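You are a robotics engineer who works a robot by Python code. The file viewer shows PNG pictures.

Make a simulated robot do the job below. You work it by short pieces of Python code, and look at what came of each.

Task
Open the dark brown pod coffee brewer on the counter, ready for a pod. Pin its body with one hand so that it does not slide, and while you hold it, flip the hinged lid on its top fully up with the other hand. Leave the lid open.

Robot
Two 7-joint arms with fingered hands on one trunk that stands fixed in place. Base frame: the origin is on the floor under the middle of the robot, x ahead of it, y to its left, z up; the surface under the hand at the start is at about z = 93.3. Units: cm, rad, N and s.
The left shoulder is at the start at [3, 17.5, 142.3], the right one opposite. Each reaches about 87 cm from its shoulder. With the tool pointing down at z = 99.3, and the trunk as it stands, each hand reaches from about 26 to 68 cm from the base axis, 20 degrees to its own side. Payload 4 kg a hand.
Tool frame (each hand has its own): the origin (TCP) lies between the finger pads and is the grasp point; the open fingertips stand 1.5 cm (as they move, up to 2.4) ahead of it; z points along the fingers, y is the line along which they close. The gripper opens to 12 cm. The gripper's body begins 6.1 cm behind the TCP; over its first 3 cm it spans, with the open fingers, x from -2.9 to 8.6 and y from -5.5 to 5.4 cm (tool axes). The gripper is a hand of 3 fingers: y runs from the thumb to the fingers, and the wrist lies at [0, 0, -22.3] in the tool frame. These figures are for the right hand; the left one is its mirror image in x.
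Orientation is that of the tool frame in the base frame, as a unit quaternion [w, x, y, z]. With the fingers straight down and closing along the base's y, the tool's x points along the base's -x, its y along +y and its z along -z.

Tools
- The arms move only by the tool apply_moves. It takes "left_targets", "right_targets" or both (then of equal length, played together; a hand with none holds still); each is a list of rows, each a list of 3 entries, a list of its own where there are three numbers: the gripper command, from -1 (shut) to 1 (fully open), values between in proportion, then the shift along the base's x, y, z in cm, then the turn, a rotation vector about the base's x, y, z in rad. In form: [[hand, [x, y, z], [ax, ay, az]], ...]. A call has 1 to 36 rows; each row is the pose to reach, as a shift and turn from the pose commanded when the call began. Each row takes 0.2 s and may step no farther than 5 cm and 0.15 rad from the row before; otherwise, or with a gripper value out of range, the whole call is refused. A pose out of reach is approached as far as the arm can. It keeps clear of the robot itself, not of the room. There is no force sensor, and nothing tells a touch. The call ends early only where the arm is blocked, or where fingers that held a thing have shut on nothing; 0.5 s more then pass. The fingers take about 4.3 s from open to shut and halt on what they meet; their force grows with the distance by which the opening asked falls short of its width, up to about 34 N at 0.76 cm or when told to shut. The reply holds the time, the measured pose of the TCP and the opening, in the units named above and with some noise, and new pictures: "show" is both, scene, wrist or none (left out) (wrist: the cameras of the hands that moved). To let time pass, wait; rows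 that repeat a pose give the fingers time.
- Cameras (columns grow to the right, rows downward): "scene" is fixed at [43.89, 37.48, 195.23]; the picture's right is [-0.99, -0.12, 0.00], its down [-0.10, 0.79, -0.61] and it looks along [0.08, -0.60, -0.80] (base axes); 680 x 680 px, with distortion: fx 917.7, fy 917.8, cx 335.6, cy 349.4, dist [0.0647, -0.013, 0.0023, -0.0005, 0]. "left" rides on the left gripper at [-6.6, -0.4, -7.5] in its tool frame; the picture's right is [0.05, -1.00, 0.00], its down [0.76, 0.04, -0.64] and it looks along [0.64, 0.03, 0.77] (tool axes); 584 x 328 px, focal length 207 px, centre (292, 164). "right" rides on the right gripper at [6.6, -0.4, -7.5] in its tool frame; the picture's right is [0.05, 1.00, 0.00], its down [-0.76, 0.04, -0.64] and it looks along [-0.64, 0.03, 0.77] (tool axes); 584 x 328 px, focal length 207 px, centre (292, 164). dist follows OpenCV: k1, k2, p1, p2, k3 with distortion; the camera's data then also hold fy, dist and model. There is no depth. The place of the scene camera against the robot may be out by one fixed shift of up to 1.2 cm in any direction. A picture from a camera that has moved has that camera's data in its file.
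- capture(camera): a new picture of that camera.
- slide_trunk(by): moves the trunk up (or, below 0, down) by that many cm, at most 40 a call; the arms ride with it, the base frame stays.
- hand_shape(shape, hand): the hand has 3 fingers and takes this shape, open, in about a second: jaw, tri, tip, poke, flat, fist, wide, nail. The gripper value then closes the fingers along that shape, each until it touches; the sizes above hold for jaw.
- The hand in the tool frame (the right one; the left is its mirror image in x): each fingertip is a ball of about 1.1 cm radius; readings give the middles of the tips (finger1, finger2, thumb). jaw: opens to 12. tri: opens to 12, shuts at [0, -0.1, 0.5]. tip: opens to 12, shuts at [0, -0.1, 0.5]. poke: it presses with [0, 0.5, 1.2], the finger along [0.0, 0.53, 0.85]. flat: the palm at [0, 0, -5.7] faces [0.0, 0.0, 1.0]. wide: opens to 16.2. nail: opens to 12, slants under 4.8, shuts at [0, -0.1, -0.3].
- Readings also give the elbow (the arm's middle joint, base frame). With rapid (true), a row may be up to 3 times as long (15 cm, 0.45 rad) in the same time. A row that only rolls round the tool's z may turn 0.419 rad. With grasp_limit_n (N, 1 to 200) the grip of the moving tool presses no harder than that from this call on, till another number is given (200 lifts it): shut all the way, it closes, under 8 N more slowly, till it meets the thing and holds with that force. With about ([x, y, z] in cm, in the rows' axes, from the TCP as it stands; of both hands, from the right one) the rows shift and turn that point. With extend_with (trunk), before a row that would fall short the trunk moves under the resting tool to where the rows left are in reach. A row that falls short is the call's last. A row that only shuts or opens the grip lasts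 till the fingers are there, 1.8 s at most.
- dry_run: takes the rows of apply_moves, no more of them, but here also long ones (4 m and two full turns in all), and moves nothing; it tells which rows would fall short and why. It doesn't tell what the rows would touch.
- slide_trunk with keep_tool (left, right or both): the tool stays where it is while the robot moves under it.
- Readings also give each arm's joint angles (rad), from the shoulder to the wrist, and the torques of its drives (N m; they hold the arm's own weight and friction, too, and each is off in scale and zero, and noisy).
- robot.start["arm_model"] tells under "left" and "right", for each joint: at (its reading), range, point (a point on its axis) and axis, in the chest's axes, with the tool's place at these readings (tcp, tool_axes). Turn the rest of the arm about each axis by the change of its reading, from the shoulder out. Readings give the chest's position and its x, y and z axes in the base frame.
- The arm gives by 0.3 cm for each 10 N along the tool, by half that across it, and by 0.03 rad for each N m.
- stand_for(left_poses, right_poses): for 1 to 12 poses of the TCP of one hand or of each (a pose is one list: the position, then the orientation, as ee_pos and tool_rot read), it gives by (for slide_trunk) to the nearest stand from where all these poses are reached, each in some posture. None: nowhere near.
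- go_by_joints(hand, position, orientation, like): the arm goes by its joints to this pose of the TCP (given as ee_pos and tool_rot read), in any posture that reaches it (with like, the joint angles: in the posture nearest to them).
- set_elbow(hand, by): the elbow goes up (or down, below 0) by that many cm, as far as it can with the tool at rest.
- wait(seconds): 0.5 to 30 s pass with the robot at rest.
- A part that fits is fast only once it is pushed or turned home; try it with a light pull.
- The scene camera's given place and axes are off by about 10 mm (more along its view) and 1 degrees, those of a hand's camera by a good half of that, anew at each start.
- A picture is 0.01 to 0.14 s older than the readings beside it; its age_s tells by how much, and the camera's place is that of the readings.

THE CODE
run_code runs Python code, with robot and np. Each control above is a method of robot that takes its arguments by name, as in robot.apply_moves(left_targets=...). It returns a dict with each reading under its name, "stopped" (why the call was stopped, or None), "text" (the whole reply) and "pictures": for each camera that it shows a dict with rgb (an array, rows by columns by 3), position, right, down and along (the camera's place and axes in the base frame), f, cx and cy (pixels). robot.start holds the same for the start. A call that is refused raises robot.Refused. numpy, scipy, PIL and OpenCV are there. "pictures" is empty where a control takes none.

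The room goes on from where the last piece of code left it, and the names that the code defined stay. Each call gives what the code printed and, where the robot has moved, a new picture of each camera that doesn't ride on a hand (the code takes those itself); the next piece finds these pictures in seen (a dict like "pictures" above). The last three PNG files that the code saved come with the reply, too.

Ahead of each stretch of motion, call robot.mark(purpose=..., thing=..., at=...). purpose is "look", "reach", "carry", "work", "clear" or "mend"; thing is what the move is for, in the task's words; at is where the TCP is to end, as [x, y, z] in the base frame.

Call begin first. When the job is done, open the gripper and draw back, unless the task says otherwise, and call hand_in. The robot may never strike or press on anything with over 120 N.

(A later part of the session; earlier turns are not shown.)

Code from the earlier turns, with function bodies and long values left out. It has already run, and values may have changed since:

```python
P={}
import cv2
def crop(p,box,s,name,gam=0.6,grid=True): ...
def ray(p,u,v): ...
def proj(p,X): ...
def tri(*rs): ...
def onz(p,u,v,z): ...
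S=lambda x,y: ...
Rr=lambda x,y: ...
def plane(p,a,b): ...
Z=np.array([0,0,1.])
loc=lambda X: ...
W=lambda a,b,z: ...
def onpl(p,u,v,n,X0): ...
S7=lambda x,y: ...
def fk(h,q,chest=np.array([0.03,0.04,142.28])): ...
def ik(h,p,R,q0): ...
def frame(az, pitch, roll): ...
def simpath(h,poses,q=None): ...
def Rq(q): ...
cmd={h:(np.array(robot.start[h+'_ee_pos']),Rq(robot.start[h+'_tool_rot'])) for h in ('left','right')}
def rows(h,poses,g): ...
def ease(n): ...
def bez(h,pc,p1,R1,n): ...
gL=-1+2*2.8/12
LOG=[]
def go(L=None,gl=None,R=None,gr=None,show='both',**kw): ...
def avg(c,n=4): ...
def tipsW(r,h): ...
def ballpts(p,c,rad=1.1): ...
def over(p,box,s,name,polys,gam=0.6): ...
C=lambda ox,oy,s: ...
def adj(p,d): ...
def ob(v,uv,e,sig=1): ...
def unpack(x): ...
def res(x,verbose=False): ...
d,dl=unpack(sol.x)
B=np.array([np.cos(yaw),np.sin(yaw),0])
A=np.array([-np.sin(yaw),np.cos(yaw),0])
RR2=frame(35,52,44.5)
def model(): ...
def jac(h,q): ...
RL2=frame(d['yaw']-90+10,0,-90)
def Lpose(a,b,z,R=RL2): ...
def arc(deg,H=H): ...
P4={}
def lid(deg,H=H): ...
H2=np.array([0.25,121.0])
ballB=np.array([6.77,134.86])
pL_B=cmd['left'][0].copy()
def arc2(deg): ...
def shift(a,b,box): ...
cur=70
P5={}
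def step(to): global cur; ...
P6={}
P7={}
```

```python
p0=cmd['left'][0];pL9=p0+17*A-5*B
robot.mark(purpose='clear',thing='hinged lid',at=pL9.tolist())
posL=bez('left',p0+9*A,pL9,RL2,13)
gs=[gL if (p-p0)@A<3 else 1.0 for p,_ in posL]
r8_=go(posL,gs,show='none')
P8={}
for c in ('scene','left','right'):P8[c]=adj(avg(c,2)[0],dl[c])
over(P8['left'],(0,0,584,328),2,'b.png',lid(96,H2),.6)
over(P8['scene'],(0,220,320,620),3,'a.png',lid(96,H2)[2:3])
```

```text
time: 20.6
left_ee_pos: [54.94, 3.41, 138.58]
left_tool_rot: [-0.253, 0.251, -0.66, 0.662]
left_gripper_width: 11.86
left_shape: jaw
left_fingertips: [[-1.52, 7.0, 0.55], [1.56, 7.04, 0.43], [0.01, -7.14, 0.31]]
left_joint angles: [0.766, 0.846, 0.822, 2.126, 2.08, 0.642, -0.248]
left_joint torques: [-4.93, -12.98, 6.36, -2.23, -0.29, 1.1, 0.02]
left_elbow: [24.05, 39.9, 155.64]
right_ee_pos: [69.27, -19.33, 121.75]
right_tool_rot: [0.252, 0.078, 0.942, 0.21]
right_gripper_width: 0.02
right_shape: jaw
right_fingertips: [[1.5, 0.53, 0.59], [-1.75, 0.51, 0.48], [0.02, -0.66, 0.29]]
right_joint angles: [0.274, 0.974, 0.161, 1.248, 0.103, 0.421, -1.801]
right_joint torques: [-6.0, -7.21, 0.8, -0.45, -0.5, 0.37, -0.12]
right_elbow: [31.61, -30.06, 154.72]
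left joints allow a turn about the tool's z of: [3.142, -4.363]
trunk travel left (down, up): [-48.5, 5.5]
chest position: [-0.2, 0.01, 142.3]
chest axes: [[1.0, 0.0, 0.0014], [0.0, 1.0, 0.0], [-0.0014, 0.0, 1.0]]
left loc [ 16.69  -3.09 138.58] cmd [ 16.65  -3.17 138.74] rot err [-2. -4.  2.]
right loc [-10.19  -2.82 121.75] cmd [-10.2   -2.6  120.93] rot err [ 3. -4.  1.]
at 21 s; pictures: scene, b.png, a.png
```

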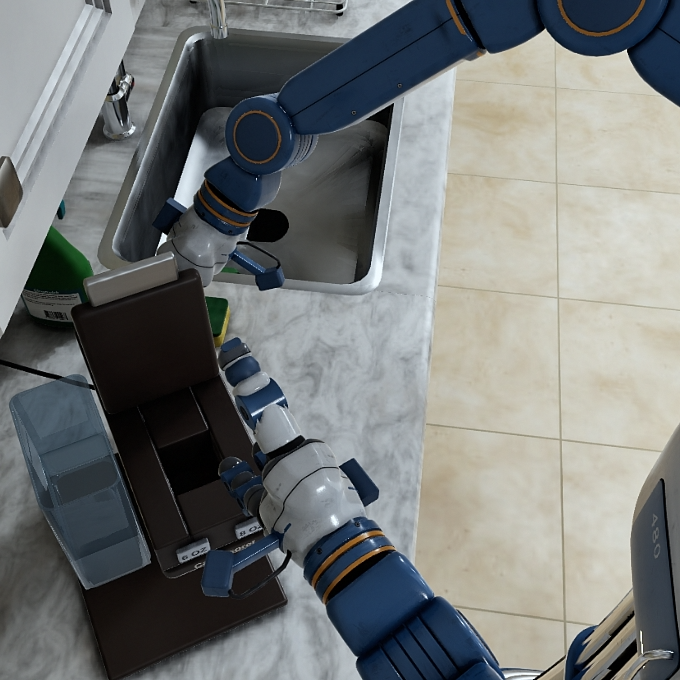

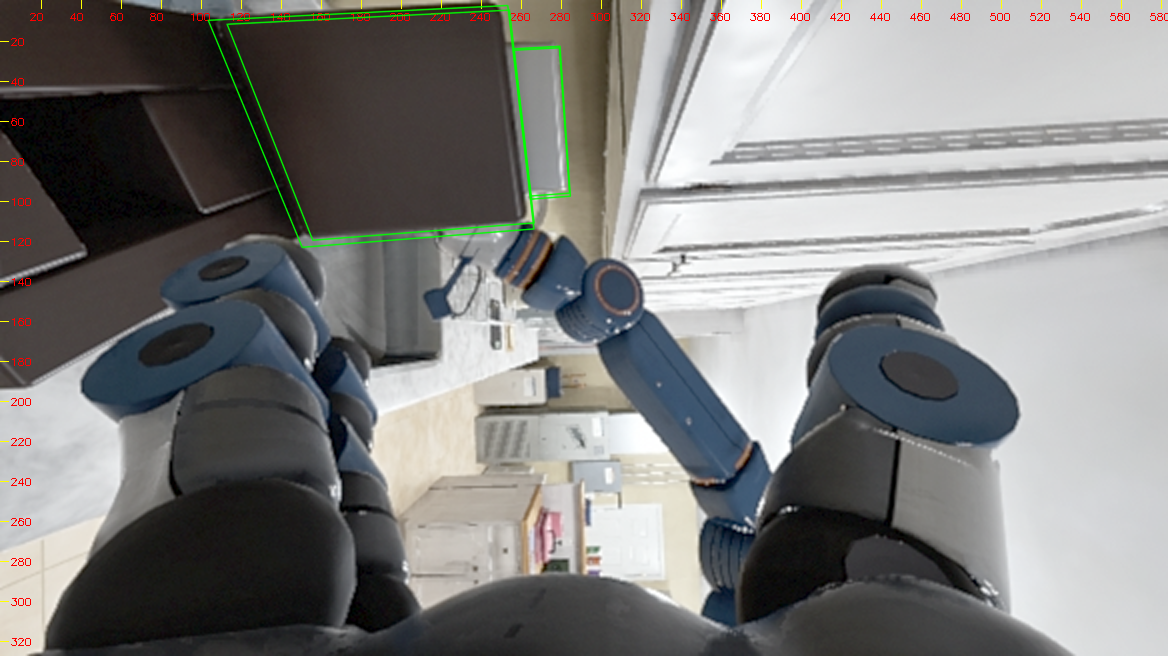

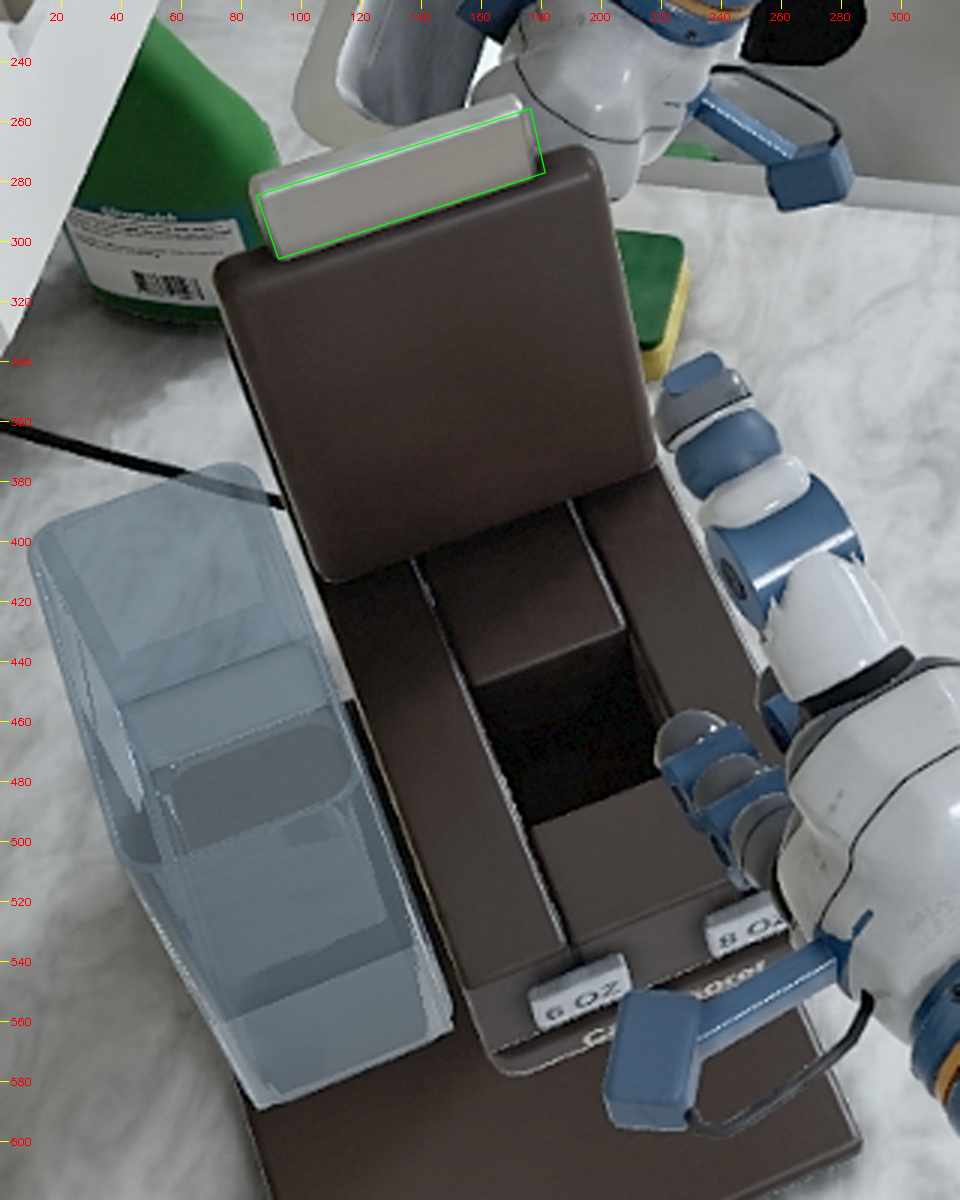

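```python
p0=cmd['right'][0];pR9=p0+14*Z-16*B-1*A
robot.mark(purpose='clear',thing='body of the coffee brewer',at=pR9.tolist())
posR=bez('right',p0+10*Z-3*B,pR9,RR2,16)
gs=[-1 if (p-p0)[2]<2.8 else 1.0 for p,_ in posR]
r9=go(R=posR,gr=gs,show='none')
P9={}
for c in ('scene','left','right'):P9[c]=adj(avg(c,2)[0],dl[c])
over(P9['right'],(0,0,584,328),2,'b.png',model()[:2],.6)
over(P9['left'],(0,0,584,328),2,'c.png',lid(96,H2),.6)
over(P9['scene'],(0,220,320,620),3,'a.png',lid(96,H2)[2:3])
print('brewer shift px',shift(P['scene']['rgb'],P9['scene']['rgb'],(5,375,55,430)),'lid shift px',shift(P8['scene']['rgb'],P9['scene']['rgb'],(75,265,130,310)))
```

```text
time: 24.2
left_ee_pos: [55.2, 3.49, 138.44]
left_tool_rot: [-0.252, 0.253, -0.66, 0.661]
left_gripper_width: 11.86
left_shape: jaw
left_fingertips: [[-1.52, 7.0, 0.55], [1.56, 7.04, 0.43], [0.01, -7.14, 0.31]]
left_joint angles: [0.766, 0.846, 0.822, 2.124, 2.08, 0.641, -0.246]
left_joint torques: [-4.88, -13.33, 6.48, -1.98, -0.18, 1.08, 0.0]
left_elbow: [24.05, 39.9, 155.64]
right_ee_pos: [56.28, -28.51, 134.86]
right_tool_rot: [0.25, 0.079, 0.943, 0.207]
right_gripper_width: 11.94
right_shape: jaw
right_fingertips: [[1.51, 6.68, 0.7], [-1.53, 6.68, 0.72], [-0.04, -7.26, 0.31]]
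right_joint angles: [0.522, 0.414, 0.255, 1.728, 0.22, 0.536, -1.977]
right_joint torques: [-5.95, -10.41, 2.79, -6.1, 0.47, -0.25, -0.02]
right_elbow: [17.78, -34.5, 166.83]
right joints allow a turn about the tool's z of: [5.585, -2.094]
trunk travel left (down, up): [-48.5, 5.5]
chest position: [0.13, -0.06, 142.4]
chest axes: [[1.0, 0.0, -0.0004], [0.0, 1.0, 0.0], [0.0004, 0.0, 1.0]]
left loc [ 16.62  -2.83 138.44] cmd [ 16.65  -3.17 138.74] rot err [-2.  1.  4.]
right loc [-11.19 -18.7  134.86] cmd [-11.2  -18.6  134.93] rot err [-2.  1. -2.]
brewer shift px [-1.61  1.25] lid shift px [-0.03 -0.03]
at 24 s; pictures: scene, b.png, c.png, a.png
```

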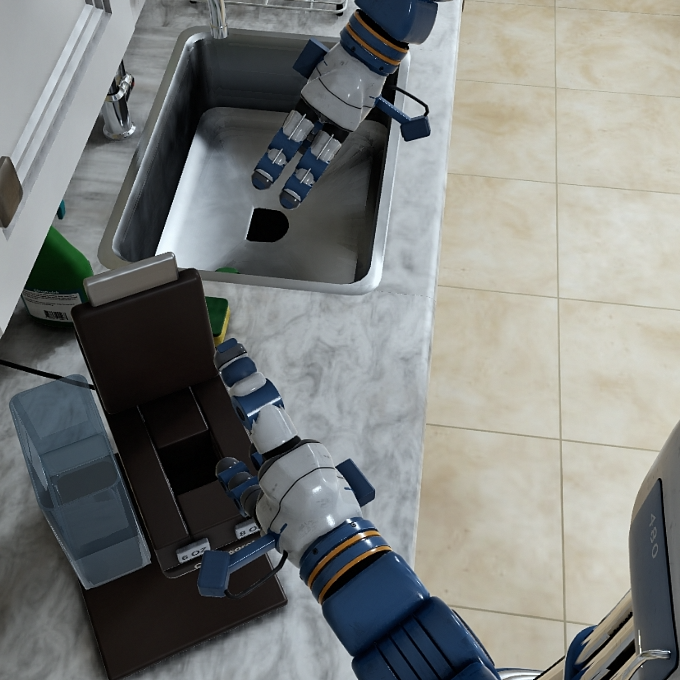

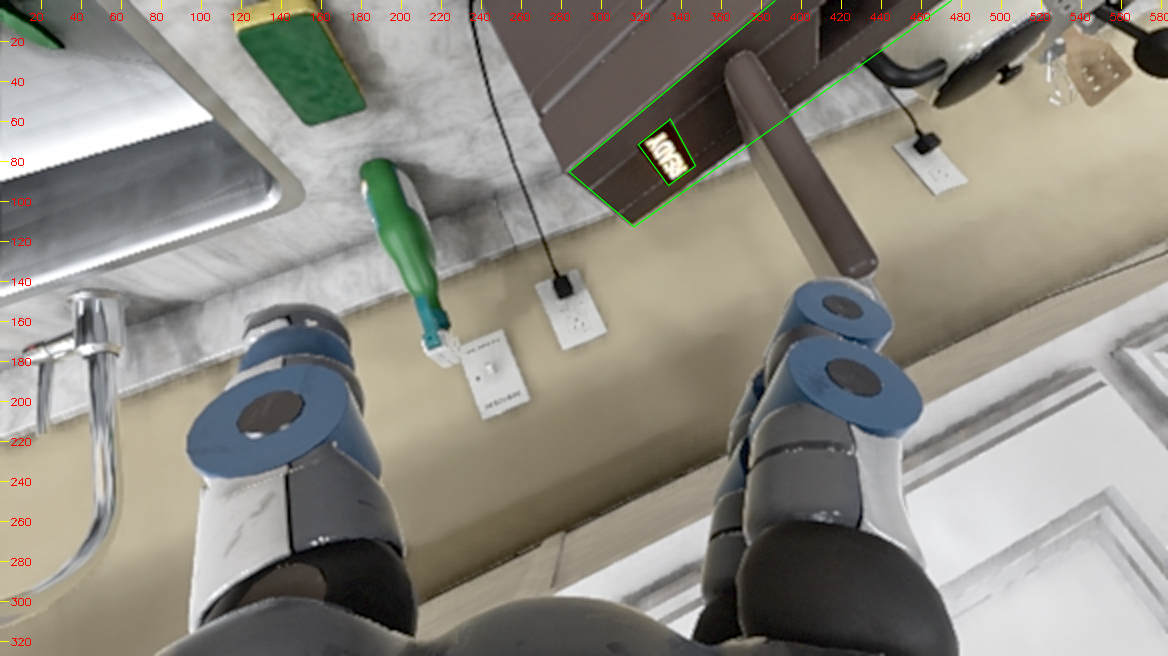

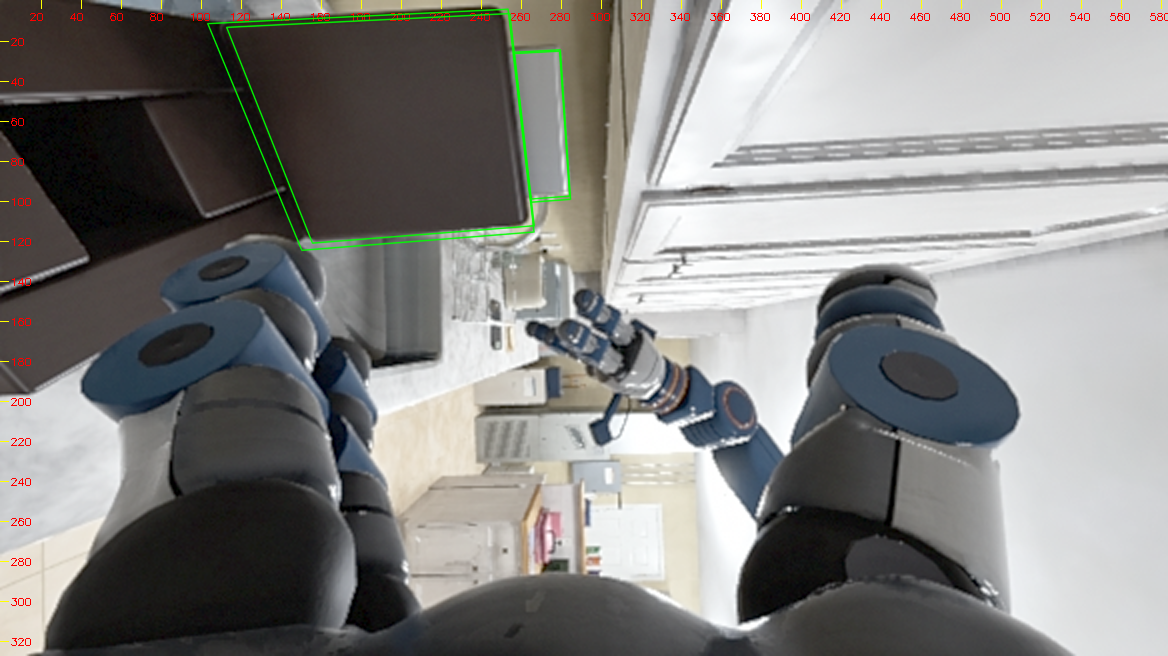

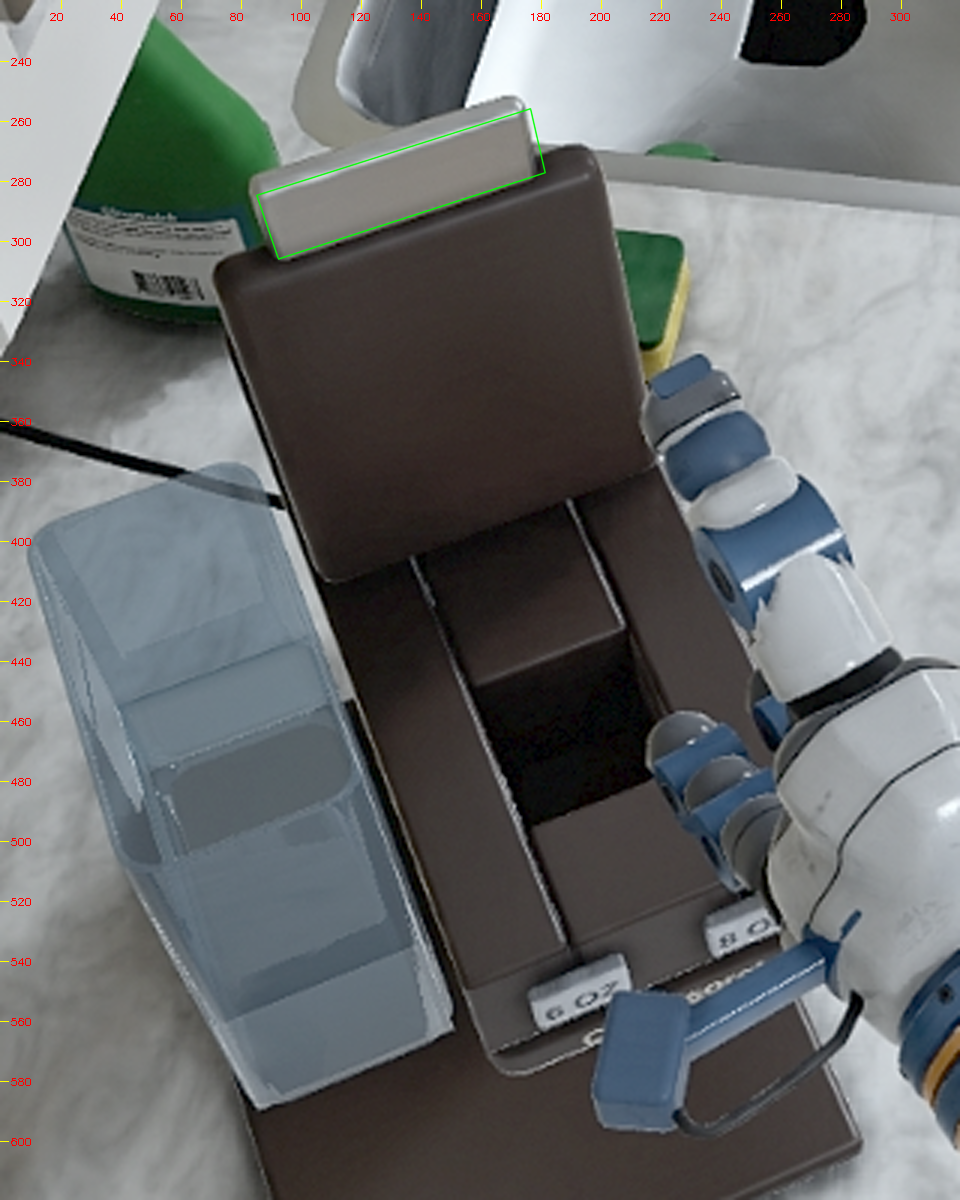

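Request:
hand_in()

```text
Handed in.
```

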